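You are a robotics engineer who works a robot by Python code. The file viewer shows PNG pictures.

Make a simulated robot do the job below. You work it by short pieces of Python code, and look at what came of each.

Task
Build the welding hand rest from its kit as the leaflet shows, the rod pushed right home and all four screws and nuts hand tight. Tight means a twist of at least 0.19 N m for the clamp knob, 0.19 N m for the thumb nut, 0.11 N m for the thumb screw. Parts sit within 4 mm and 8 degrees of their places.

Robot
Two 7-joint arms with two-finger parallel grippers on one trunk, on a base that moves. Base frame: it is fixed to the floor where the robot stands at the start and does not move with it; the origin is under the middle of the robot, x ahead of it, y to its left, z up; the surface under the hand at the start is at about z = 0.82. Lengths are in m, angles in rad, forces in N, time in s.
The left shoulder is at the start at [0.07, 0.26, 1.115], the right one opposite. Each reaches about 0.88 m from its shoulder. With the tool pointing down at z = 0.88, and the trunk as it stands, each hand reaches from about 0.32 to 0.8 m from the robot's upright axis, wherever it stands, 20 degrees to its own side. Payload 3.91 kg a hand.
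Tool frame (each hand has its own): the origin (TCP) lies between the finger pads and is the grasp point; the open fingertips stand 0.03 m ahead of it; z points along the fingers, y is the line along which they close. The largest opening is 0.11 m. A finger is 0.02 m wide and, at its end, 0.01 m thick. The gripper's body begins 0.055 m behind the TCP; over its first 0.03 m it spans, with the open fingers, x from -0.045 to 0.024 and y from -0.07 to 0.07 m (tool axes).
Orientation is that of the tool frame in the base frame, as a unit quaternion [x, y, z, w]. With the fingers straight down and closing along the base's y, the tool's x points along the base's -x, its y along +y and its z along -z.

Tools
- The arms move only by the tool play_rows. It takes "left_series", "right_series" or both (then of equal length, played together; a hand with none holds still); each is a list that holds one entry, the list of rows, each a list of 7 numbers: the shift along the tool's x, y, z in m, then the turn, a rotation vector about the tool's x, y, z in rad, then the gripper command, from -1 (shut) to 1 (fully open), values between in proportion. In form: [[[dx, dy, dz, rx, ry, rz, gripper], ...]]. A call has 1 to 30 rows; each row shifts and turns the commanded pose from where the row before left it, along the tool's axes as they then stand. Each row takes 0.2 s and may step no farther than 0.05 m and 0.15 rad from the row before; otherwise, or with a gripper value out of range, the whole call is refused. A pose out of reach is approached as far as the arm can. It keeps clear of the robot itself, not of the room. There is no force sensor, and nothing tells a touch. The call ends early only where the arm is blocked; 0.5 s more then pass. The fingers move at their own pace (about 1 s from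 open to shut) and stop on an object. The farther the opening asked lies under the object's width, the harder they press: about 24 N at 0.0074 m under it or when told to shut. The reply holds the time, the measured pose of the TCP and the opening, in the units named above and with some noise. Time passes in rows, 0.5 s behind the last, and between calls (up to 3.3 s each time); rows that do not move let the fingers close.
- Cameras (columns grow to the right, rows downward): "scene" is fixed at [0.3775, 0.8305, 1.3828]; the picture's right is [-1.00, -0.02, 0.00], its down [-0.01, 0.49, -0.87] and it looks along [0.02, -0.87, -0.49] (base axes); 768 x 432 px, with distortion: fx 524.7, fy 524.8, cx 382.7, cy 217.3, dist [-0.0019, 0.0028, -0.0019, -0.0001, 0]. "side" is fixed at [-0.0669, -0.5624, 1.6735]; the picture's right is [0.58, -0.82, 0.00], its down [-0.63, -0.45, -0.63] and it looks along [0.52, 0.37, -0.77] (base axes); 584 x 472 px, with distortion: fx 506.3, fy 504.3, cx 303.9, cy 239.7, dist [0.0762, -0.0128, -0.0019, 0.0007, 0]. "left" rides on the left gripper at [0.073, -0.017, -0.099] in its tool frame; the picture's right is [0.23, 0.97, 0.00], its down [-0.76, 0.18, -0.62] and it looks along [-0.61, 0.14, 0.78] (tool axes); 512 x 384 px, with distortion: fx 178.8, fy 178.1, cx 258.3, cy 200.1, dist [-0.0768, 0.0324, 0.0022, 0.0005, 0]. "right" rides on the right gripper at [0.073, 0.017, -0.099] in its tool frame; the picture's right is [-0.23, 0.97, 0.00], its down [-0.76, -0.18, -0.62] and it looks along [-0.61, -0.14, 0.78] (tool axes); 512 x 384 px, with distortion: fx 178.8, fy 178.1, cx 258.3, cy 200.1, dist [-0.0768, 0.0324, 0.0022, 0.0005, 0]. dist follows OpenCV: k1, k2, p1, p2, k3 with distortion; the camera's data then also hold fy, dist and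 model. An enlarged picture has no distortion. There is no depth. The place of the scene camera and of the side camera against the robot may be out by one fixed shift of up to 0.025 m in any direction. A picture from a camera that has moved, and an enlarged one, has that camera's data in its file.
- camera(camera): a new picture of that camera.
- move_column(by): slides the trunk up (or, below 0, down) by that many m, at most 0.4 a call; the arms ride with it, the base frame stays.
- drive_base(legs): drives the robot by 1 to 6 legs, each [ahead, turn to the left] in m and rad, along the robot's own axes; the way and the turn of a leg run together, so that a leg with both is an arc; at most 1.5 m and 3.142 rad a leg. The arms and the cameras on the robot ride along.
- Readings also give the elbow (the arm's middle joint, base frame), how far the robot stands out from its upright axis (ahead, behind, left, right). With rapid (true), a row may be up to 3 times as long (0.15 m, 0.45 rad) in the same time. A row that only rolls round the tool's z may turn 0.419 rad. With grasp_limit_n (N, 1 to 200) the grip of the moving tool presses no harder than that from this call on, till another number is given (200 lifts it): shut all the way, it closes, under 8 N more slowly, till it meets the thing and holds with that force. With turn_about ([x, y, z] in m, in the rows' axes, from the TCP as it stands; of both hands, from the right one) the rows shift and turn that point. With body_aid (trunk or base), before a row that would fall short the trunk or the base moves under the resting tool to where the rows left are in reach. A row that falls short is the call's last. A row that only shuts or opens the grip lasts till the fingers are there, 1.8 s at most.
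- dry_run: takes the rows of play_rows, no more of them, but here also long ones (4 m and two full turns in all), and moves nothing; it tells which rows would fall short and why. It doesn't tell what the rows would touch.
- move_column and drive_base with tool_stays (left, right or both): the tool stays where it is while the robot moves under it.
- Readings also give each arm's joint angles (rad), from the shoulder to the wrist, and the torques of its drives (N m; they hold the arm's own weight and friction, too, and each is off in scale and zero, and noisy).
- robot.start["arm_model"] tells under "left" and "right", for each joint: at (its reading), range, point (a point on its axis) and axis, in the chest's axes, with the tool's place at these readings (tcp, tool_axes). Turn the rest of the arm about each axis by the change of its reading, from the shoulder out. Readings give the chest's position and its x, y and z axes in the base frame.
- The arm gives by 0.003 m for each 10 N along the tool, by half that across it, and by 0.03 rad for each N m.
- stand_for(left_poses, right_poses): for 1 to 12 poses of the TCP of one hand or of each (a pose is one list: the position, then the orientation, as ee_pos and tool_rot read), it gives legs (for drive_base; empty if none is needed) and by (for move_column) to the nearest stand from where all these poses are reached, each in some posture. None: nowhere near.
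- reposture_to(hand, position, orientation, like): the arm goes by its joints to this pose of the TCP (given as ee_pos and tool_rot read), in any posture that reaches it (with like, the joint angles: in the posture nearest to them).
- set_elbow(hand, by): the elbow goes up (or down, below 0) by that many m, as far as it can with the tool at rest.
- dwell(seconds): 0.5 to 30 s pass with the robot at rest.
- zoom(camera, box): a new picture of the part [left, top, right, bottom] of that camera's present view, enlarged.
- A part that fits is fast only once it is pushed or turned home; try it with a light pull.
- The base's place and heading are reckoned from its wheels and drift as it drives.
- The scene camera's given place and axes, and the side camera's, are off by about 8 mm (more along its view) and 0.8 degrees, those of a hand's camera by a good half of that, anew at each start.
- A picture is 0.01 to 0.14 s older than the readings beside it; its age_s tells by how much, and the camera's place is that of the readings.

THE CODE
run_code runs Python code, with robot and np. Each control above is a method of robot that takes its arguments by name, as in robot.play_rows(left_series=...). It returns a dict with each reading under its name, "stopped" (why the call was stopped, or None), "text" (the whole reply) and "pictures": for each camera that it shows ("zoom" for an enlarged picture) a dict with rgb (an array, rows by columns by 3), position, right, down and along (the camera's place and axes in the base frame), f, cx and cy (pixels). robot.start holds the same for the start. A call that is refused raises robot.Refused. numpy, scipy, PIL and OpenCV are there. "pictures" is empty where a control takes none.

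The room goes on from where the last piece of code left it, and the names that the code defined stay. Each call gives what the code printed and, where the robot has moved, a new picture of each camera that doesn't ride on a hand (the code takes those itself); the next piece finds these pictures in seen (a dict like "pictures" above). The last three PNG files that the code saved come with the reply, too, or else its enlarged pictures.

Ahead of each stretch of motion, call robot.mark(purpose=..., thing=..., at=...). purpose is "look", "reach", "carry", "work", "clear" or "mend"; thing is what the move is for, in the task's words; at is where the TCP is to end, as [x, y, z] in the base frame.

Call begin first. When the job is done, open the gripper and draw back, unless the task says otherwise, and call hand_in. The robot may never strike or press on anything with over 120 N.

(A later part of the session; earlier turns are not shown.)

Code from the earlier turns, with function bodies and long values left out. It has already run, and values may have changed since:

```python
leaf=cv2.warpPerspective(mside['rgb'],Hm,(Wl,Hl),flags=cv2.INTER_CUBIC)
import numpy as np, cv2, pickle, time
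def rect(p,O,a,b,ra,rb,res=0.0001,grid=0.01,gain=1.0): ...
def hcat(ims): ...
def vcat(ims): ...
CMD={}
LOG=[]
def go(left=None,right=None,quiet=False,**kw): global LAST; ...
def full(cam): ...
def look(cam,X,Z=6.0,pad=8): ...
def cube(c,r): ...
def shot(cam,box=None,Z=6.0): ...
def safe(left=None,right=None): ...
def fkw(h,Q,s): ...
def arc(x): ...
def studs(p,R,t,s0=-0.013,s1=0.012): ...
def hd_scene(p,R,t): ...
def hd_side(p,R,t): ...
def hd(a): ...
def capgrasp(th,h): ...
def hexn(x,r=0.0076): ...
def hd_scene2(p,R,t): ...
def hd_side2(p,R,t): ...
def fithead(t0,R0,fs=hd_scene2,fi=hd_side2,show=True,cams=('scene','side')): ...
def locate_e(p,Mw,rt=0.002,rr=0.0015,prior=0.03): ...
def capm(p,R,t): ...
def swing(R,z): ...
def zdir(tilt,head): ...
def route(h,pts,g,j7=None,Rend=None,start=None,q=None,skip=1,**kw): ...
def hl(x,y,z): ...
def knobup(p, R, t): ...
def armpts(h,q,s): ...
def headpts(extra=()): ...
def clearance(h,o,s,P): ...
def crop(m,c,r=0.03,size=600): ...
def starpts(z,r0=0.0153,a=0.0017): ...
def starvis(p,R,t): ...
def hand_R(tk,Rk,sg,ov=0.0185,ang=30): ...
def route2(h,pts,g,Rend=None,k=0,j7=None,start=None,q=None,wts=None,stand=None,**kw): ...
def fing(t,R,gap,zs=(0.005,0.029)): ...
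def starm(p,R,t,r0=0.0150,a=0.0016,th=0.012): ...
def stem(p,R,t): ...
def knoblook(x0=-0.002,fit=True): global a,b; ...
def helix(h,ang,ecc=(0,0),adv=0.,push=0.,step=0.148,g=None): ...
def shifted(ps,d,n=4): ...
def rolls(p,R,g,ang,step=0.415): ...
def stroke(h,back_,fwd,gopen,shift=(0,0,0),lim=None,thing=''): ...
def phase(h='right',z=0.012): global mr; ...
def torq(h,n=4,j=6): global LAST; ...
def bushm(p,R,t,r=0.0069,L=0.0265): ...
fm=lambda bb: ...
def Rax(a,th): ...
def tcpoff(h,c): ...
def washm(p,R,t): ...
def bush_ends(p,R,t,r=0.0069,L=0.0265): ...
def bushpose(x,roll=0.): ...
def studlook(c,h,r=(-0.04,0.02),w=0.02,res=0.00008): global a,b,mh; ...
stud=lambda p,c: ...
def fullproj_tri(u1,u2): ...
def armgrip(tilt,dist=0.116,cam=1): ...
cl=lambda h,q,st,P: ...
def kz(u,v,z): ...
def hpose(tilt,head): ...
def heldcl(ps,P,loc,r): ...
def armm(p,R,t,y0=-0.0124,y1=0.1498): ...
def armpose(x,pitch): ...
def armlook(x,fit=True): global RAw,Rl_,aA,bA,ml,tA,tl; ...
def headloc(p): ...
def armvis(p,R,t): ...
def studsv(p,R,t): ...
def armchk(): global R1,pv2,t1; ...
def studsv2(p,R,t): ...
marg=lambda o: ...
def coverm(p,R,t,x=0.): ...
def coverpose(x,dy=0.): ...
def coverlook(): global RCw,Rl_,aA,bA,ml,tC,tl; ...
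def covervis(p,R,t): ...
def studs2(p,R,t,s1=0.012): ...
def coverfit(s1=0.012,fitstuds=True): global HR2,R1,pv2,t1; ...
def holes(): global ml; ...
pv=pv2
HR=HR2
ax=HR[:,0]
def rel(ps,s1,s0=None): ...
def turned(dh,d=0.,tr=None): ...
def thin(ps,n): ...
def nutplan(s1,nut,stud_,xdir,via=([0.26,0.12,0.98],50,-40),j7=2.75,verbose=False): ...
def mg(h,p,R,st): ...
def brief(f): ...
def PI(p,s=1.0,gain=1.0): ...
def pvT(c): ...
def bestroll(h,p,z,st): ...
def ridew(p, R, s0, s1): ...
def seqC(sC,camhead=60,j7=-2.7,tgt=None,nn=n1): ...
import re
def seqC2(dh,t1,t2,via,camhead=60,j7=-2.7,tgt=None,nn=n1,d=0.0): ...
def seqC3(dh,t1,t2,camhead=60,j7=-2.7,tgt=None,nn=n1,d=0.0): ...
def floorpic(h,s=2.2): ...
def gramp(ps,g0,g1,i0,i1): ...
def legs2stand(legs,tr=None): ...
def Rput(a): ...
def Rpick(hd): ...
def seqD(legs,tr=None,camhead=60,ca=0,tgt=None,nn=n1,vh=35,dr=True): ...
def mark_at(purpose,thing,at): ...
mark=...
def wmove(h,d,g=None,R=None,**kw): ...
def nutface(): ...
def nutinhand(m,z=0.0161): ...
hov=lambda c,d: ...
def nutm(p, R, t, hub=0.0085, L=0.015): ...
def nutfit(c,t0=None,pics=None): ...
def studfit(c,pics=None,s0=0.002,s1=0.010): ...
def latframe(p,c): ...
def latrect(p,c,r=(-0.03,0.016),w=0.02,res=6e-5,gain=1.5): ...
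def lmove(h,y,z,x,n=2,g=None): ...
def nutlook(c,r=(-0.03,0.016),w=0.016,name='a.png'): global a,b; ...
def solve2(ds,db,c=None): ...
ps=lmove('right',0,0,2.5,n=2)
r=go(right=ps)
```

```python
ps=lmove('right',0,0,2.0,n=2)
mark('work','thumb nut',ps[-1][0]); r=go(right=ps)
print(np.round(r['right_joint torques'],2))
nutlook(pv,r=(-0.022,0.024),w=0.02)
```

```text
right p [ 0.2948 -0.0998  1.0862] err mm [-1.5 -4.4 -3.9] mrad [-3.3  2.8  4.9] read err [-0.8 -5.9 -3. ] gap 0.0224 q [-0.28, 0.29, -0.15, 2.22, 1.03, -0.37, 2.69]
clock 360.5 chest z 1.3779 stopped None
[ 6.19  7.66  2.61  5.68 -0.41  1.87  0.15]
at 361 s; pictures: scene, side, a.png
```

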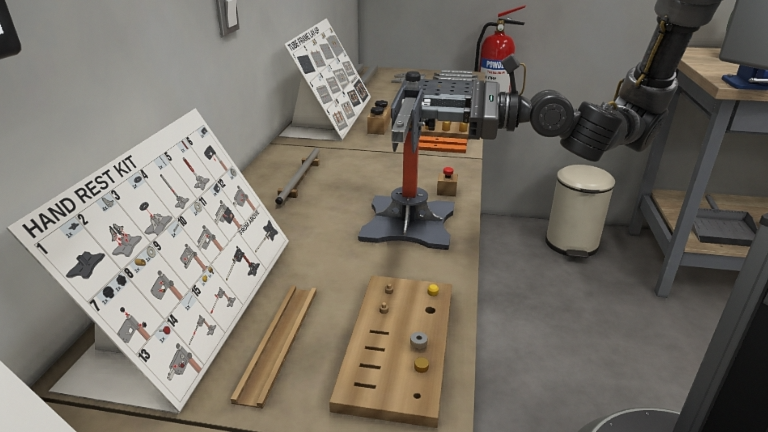

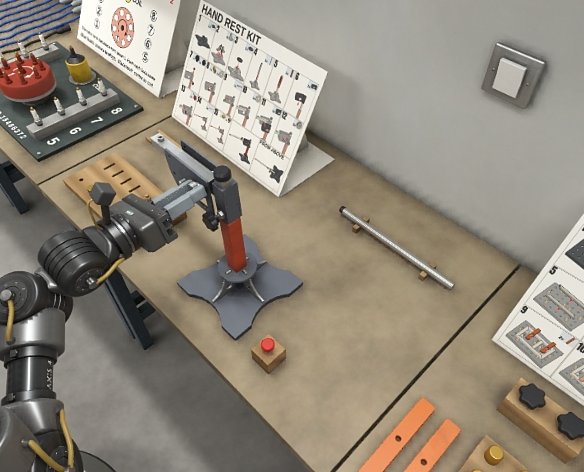

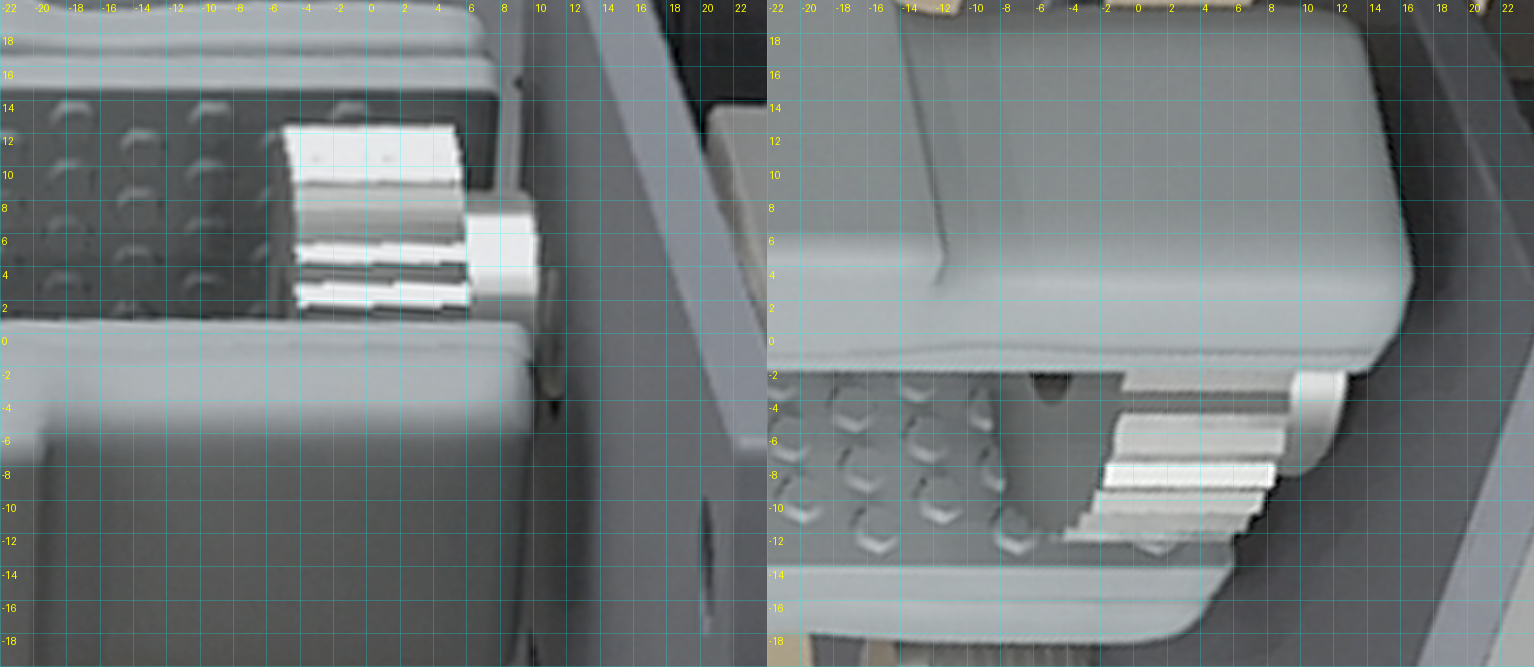

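```python
for i in range(68,83):
    r_,c=LOG[i]; q=r_['right_joint angles']
    print(i,round(r_['clock'],1),'ax %.1f cmd %.1f'%(np.array(r_['right_ee_pos'])@ax*1000,c['right'][0]@ax*1000),'J7 %.2f'%q[6],'gap %.1f'%(r_['right_finger_gap']*1000),'T7 %.2f'%r_['right_joint torques'][6])
print(brief(leaf)[:300] if callable(leaf) else type(leaf))
L1=shot('side',[270,115,325,165],6.0); L2=shot('scene',[215,165,270,225],6.0)
hcat([PI(L1,1.3,1.2),PI(L2,1.5,1.4)]).save('a.png')
```

```text
68 177.4 ax 236.9 cmd 240.7 J7 -2.05 gap 31.1 T7 0.08
69 180.5 ax 281.6 cmd 282.8 J7 -2.72 gap 31.1 T7 0.13
70 181.6 ax 290.9 cmd 293.8 J7 -2.68 gap 31.1 T7 0.11
71 182.7 ax 295.3 cmd 298.8 J7 -2.67 gap 31.1 T7 0.08
72 187.4 ax 297.1 cmd 300.4 J7 0.06 gap 31.1 T7 0.13
73 191.5 ax 299.5 cmd 301.4 J7 2.74 gap 31.1 T7 0.15
74 192.3 ax 297.6 cmd 298.4 J7 2.73 gap 31.1 T7 0.12
75 199.9 ax 297.6 cmd 299.6 J7 2.75 gap 31.0 T7 0.17
76 207.6 ax 300.0 cmd 300.8 J7 2.74 gap 30.4 T7 0.03
77 215.5 ax 299.6 cmd 300.8 J7 2.74 gap 31.4 T7 0.02
78 222.6 ax 298.8 cmd 301.6 J7 1.59 gap 31.3 T7 0.40
79 224.9 ax 298.8 cmd 301.6 J7 1.90 gap 30.6 T7 0.17
80 227.8 ax 298.9 cmd 301.6 J7 2.01 gap 30.0 T7 0.48
81 230.7 ax 300.7 cmd 301.6 J7 2.02 gap 46.2 T7 0.07
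82 235.6 ax 373.3 cmd 375.4 J7 1.03 gap 34.2 T7 0.14
<class 'numpy.ndarray'>
at 361 s; pictures: a.png
```

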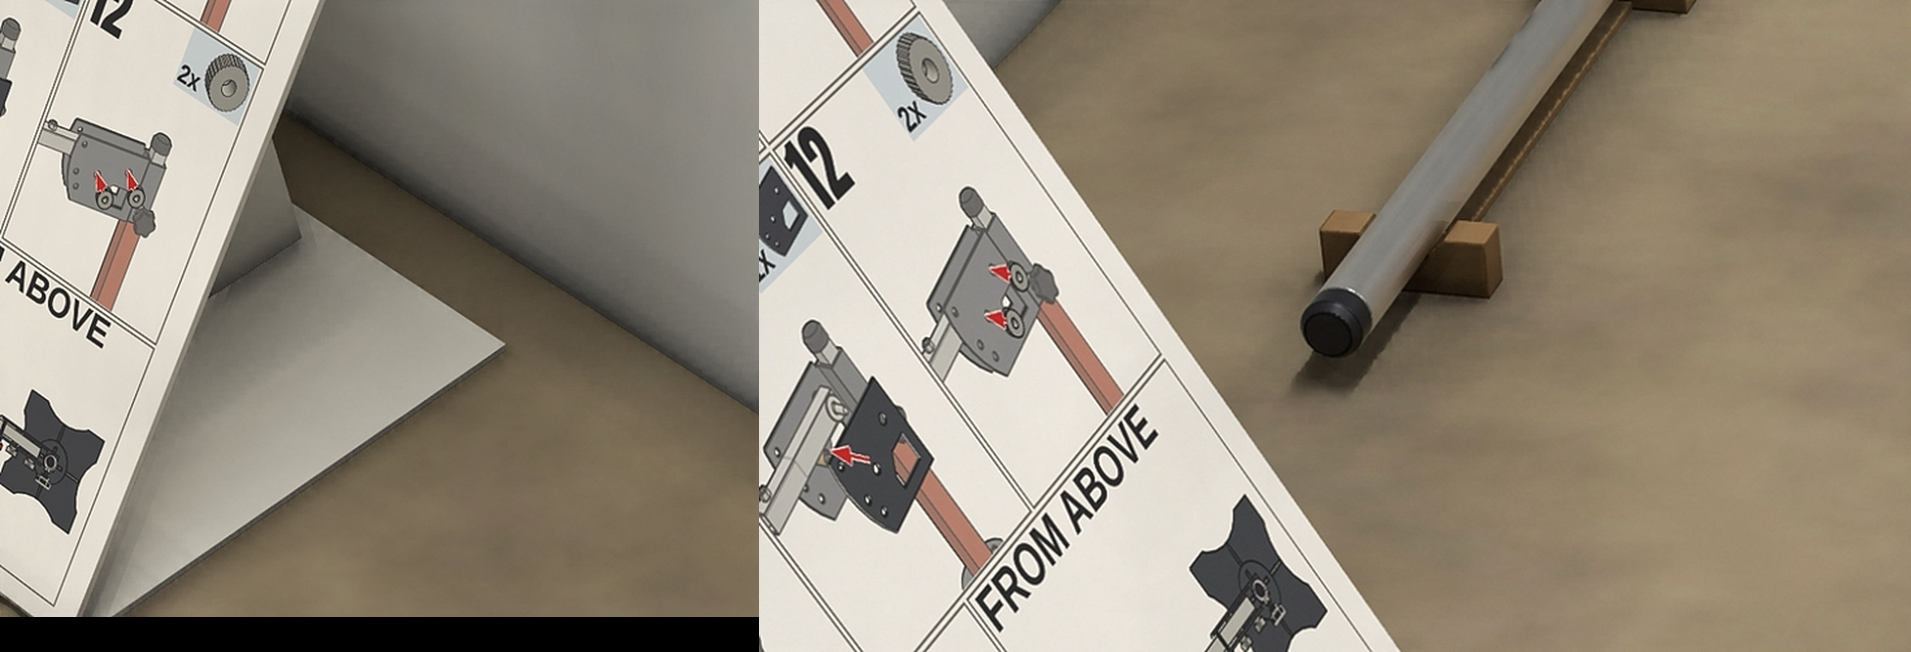

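```python
p,R,g=CMD['right']
ps=rolls(p,R,-1.0,-5.39)
ps+=shifted([ps[-1]]*2,ax*0.0025,2)
safe(right=ps); mark('work','thumb nut',ps[-1][0]); r=go(right=ps)
print(np.round(r['right_joint torques'],2))
nutlook(pv,r=(-0.022,0.024),w=0.02)
```

```text
right p [ 0.296  -0.1008  1.0871] err mm [-2.8 -5.  -3. ] mrad [ 1.8 -4.2  7.7] read err [-2.6 -5.1 -3.3] gap 0.0231 q [-0.26, 0.42, -0.29, 2.21, 1.19, -0.38, -2.67]
clock 363.9 chest z 1.3771 stopped None
[3.84 8.19 3.57 4.67 0.11 1.24 0.08]
at 364 s; pictures: scene, side, a.png
```

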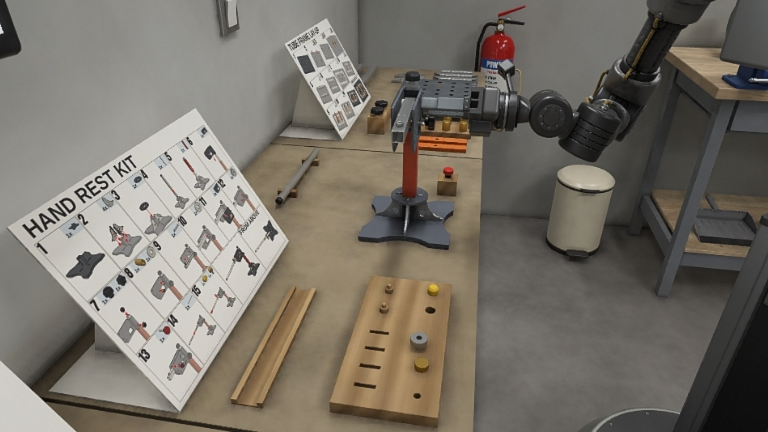

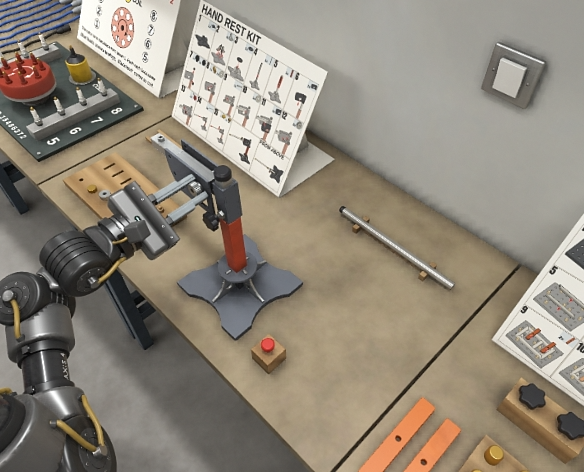

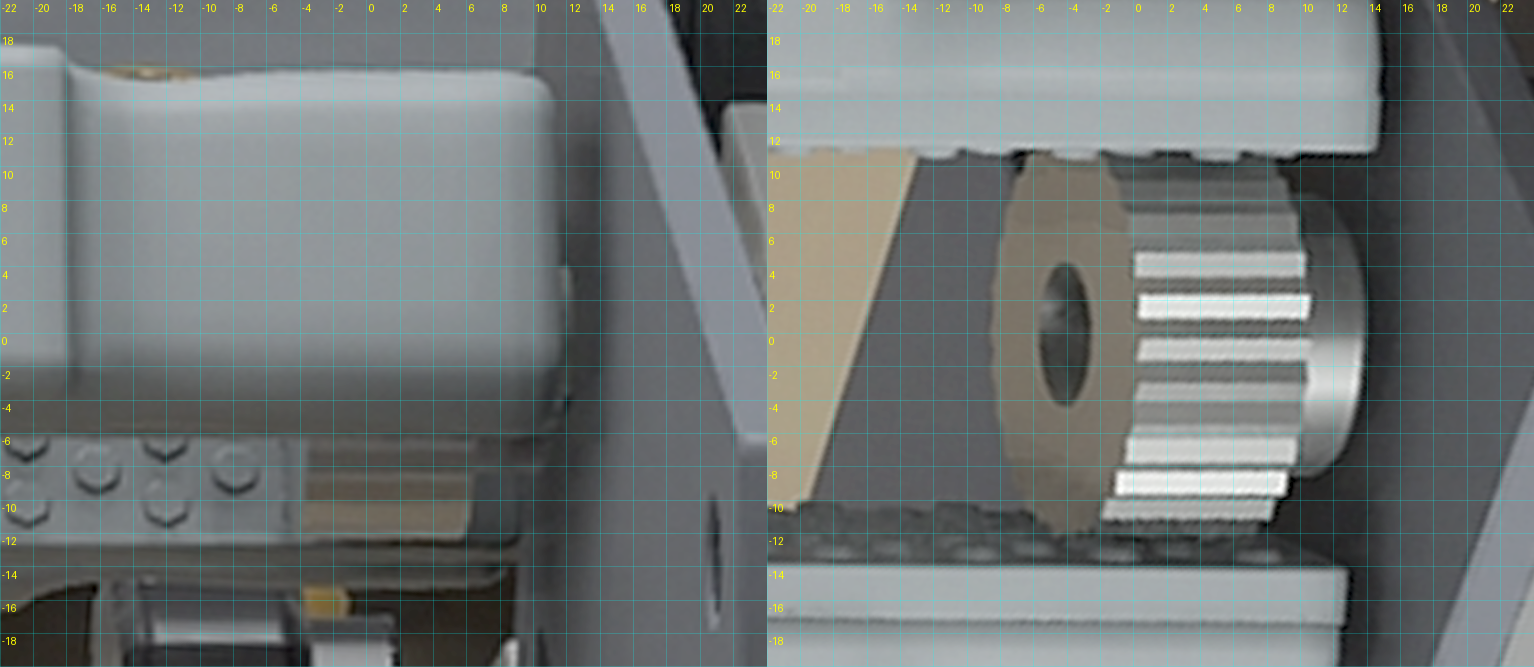

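```python
p,R,g=CMD['right']
ps=rolls(p,R,-1.0,5.39)
safe(right=ps); mark('work','thumb nut',ps[-1][0]); r=go(right=ps)
print(np.round(r['right_joint torques'],2))
nutlook(pv,r=(-0.018,0.028),w=0.02)
```

```text
right p [ 0.2976 -0.1014  1.0866] err mm [-1.2 -5.6 -3.5] mrad [-0.2 -7.7  6.4] read err [-1.7 -5.6 -2.7] gap 0.0233 q [-0.29, 0.3, -0.14, 2.21, 1.02, -0.36, 2.71]
clock 367.2 chest z 1.377 stopped None
[ 4.41  6.04  2.    4.96 -0.1   1.28  0.11]
at 368 s; pictures: scene, side, a.png
```

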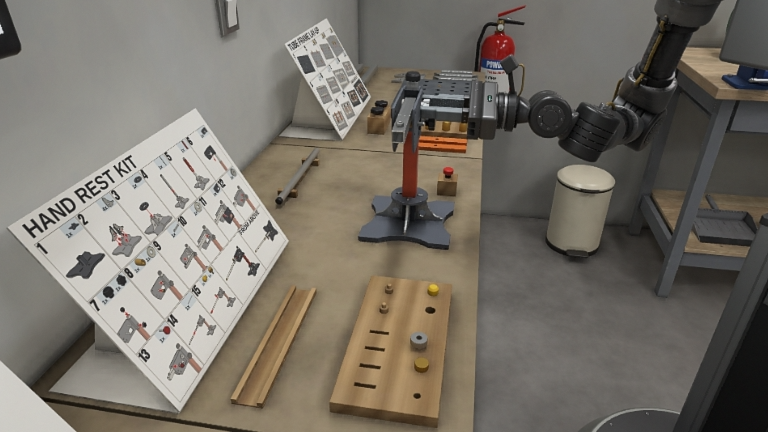

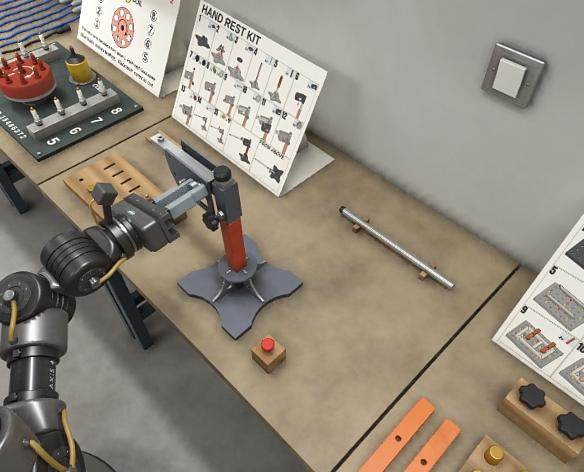

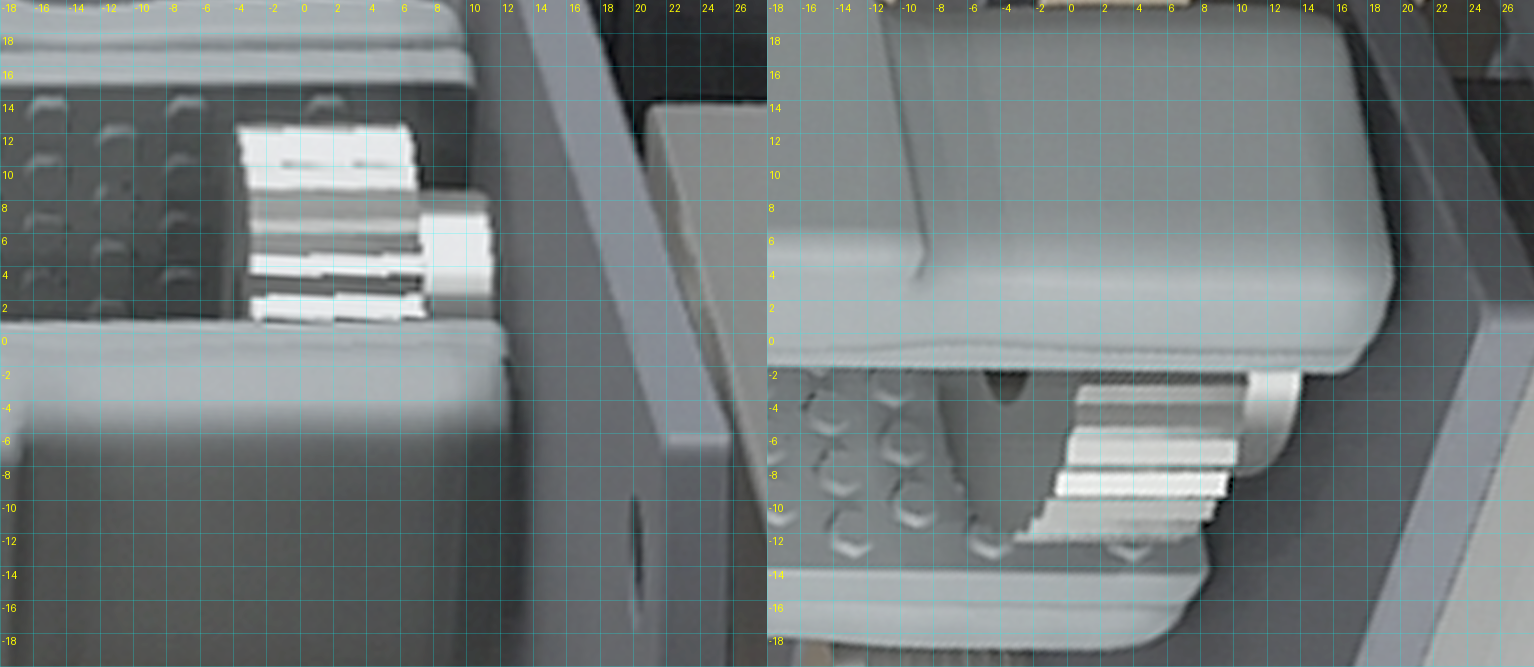

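```python
ps=lmove('right',0,0,-2.5,n=1)
mark('work','thumb nut',ps[-1][0]); r=go(right=ps)
nutlook(pv,r=(-0.018,0.028),w=0.02)
```

```text
right p [ 0.2942 -0.1016  1.087 ] err mm [-2.1 -6.2 -3.1] mrad [ 4.5 -9.5  8.4] read err [-0.7 -6.2 -2.5] gap 0.0233 q [-0.29, 0.3, -0.15, 2.22, 1.02, -0.36, 2.71]
clock 368.2 chest z 1.3776 stopped None
at 369 s; pictures: scene, side, a.png
```

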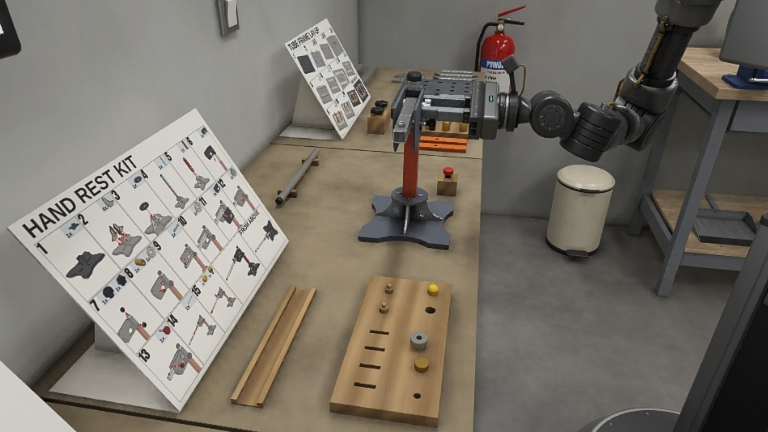

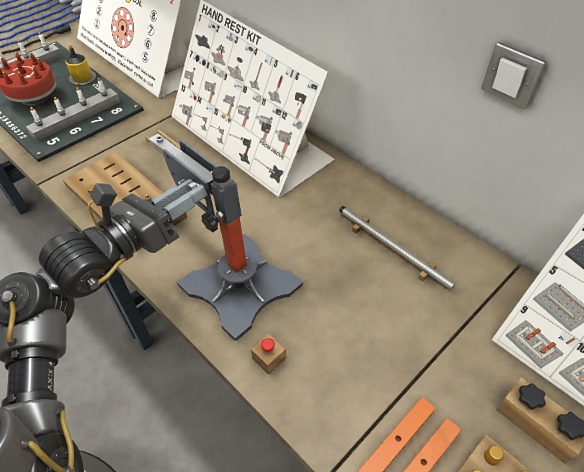

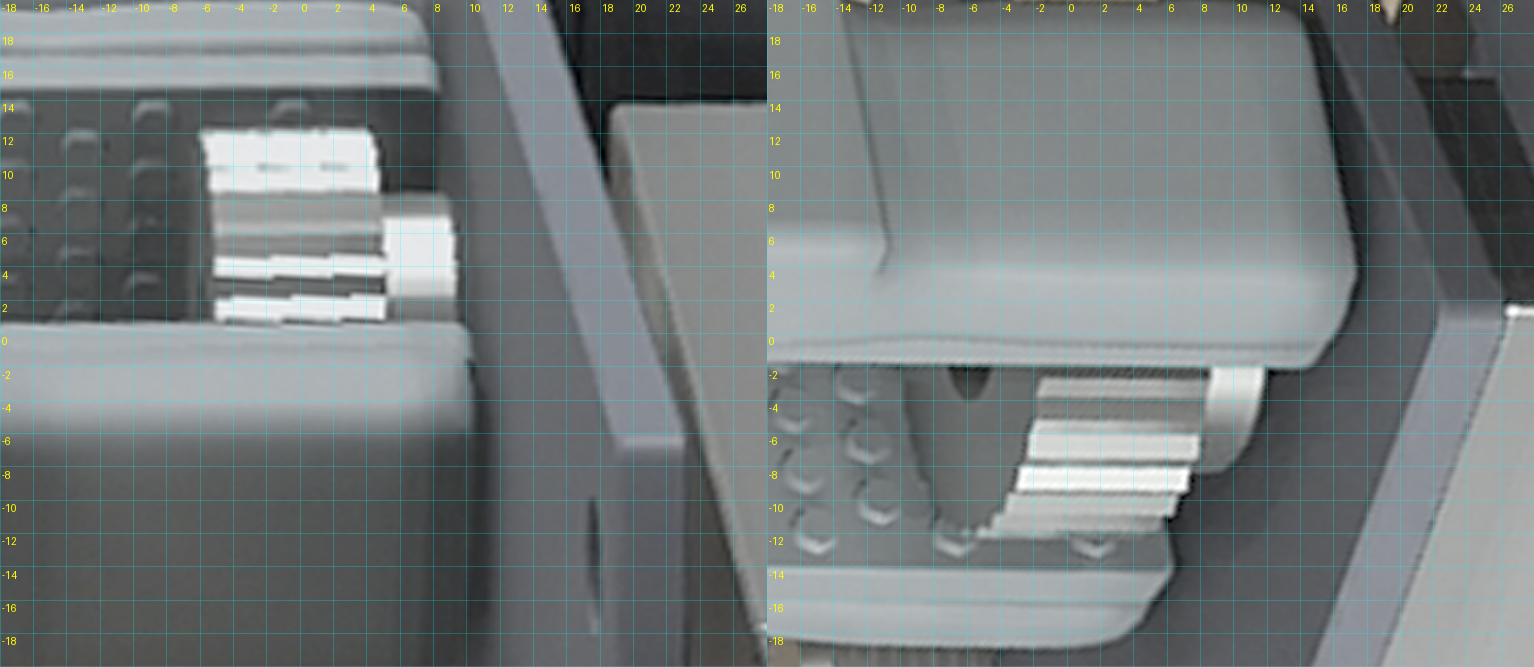

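```python
def gaplook(name='b.png'):
    bb=look('side',cube(hl(0,0.06,0.075),0.045))
    im=rect(bb,hl(0,0,0.081),ax,HR[:,1],(-0.03,0.026),(0.015,0.13),res=1.5e-4,grid=0.002,gain=1.8)
    im2=rect(bb,hl(0,0,0.081),ax,HR[:,1],(-0.028,0.024),(0.03,0.055),res=6e-5,grid=0.002,gain=1.8)
    return bb,im,im2
bb0,i0,j0=gaplook()
r=stroke('right',5.39,5.39,0.034,shift=(0,0,-0.001),lim=12,thing='thumb nut')
nutlook(pv,r=(-0.018,0.028),w=0.02)
bb1,i1,j1=gaplook()
vcat([j0,j1]).save('b.png')
```

```text
right p [ 0.2948 -0.1007  1.0868] err mm [-0.6 -5.5 -3.3] mrad [ 2.9 -7.5  5. ] read err [-2.  -5.9 -2.5] gap 0.0224 q [-0.29, 0.3, -0.15, 2.22, 1.02, -0.36, 2.71]
clock 376.3 chest z 1.3783 stopped None
[ 3.79  5.42  2.53  4.94 -0.01  1.06  0.15]
at 376 s; pictures: scene, side, a.png, b.png
```

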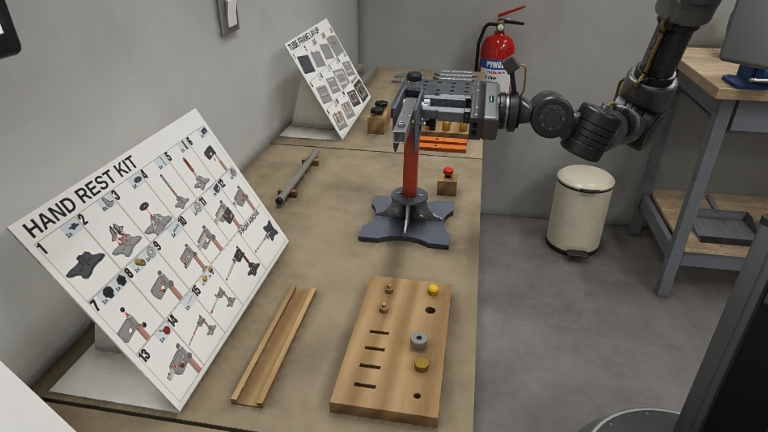

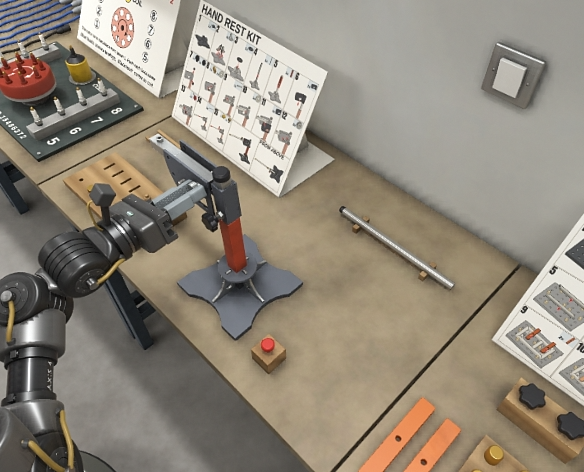

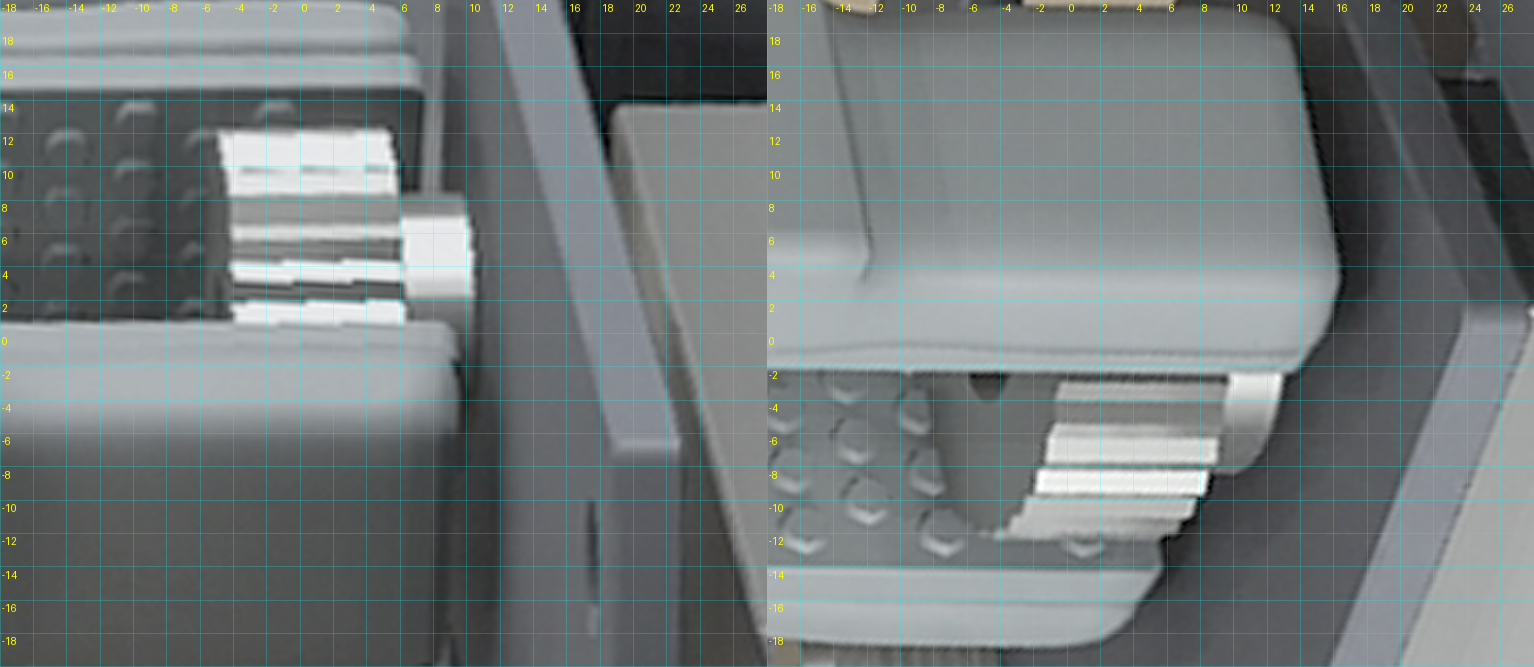

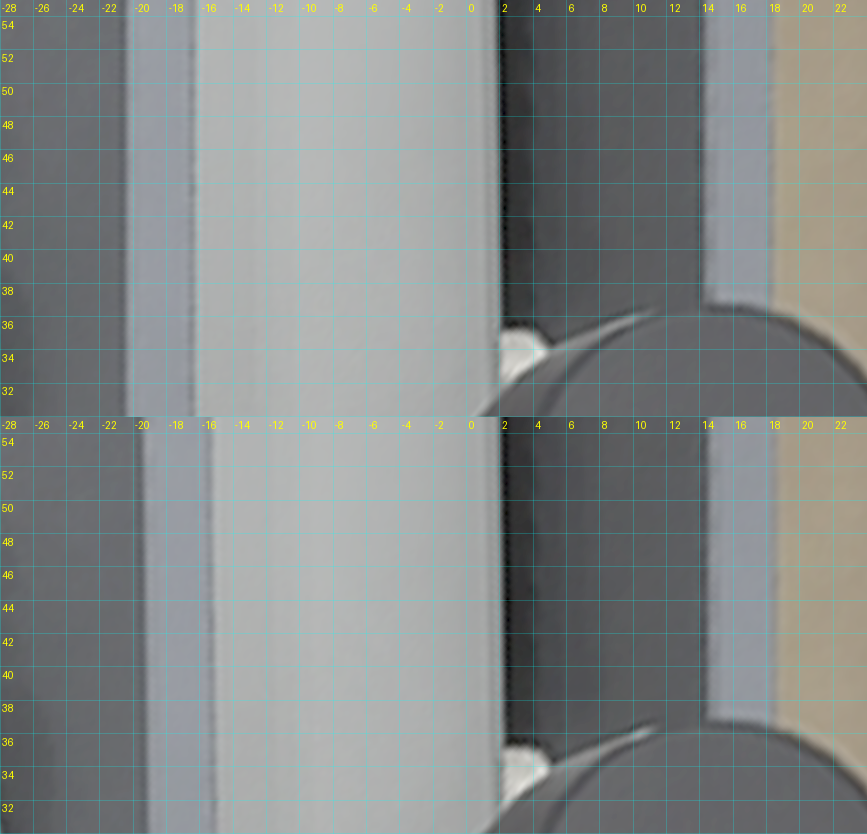

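```python
r=stroke('right',5.39,5.39,0.034,shift=(0,0,0.0005),lim=12,thing='thumb nut')
nutlook(pv,r=(-0.018,0.028),w=0.02)
bb2,i2,j2=gaplook()
vcat([hcat([i0,i1,i2]),j2]).save('b.png')
```

```text
right p [ 0.2948 -0.1013  1.0868] err mm [-1.1 -6.  -3.3] mrad [ 0.8 -2.7  6.6] read err [ 0.  -5.3 -2.6] gap 0.0224 q [-0.29, 0.29, -0.14, 2.22, 1.01, -0.37, 2.7]
clock 384.2 chest z 1.3782 stopped None
[ 4.82  6.55  2.67  6.07 -0.08  1.97  0.08]
at 384 s; pictures: scene, side, a.png, b.png
```

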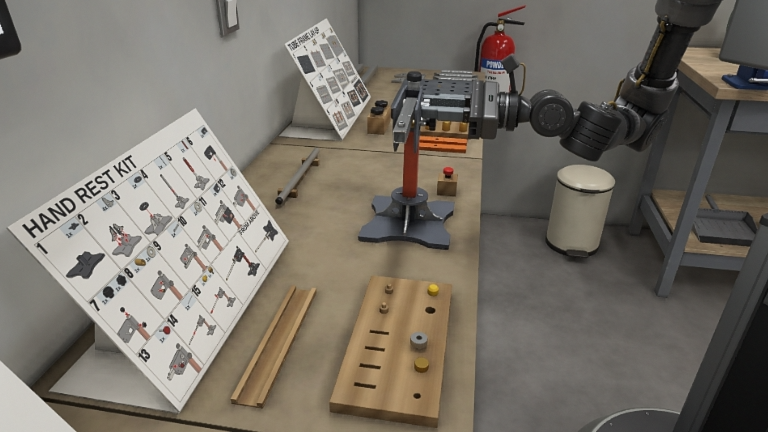

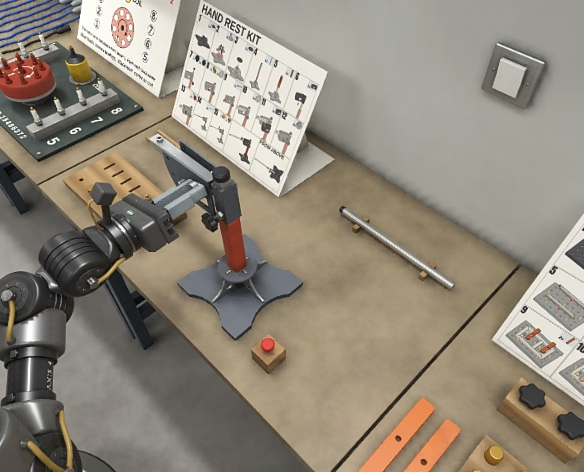

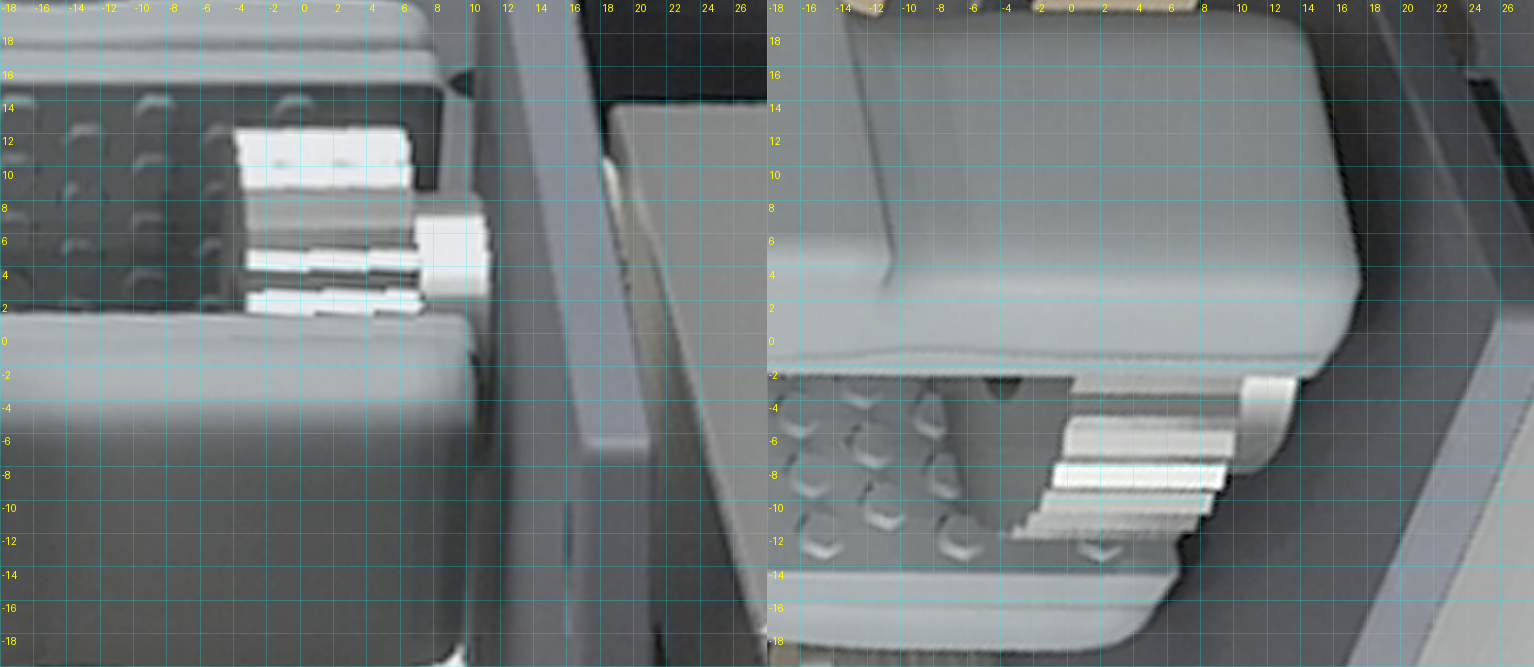

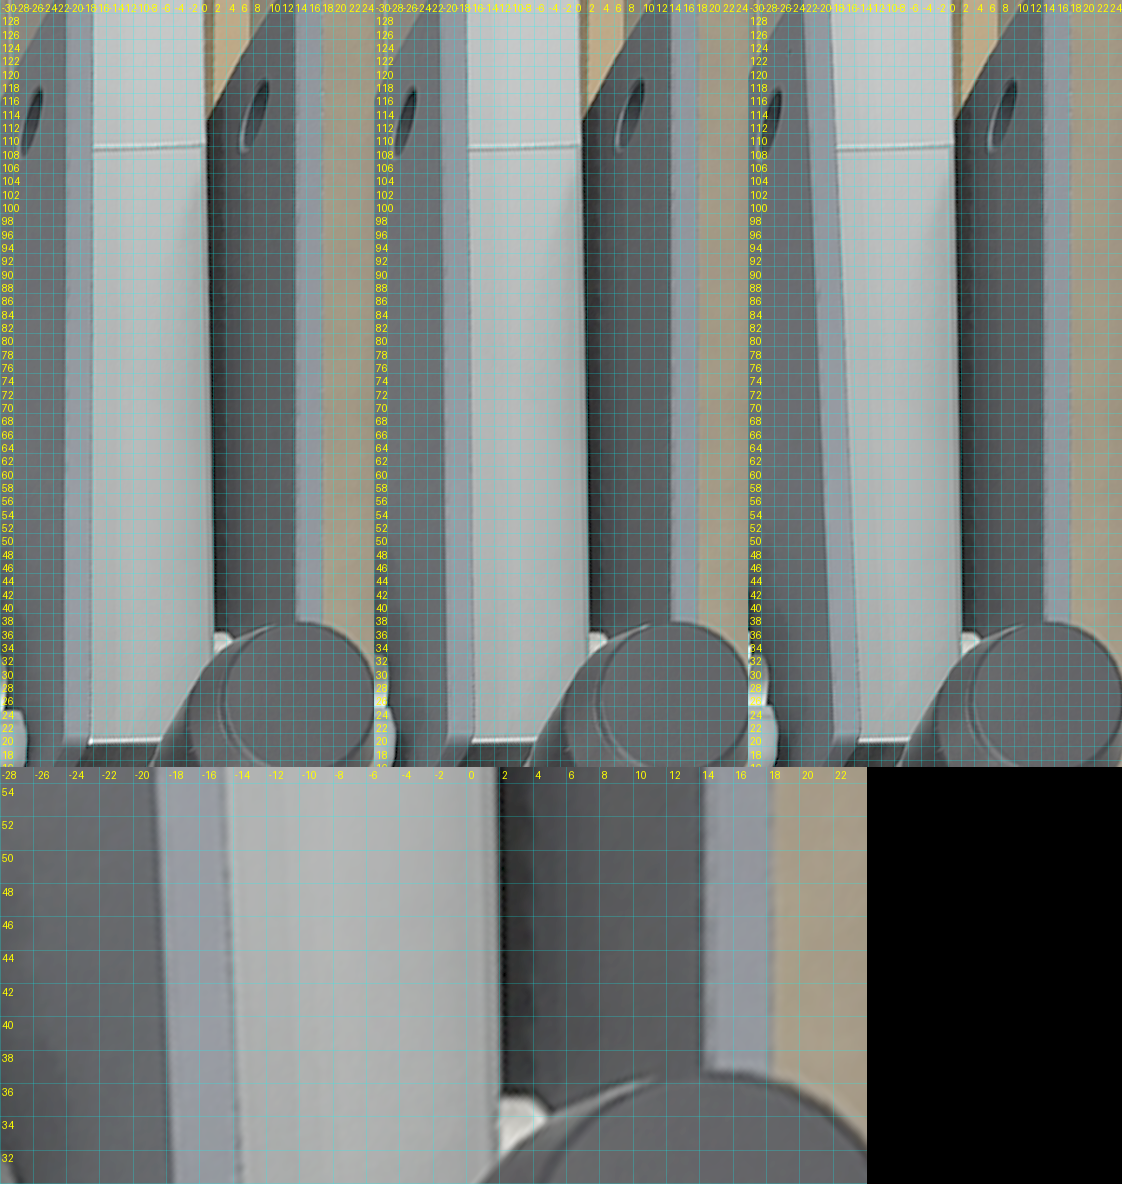

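```python
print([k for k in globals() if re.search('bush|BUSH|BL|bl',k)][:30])
a2=look('scene',cube(hl(0,0.085,0.045),0.05))
rect(a2,hl(0,0.0852,0.0),ax,HR[:,2],(-0.04,0.03),(-0.005,0.095),res=8e-5,grid=0.005,gain=2.0).save('a.png')
b2=look('side',cube(hl(0,0.07,0.04),0.06))
PI(b2,1.3,2.0).save('b.png')
PI(full('right'),2,1.3).save('c.png')
```

```text
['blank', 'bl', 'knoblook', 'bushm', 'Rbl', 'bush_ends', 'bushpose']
at 384 s; pictures: a.png, b.png, c.png
```

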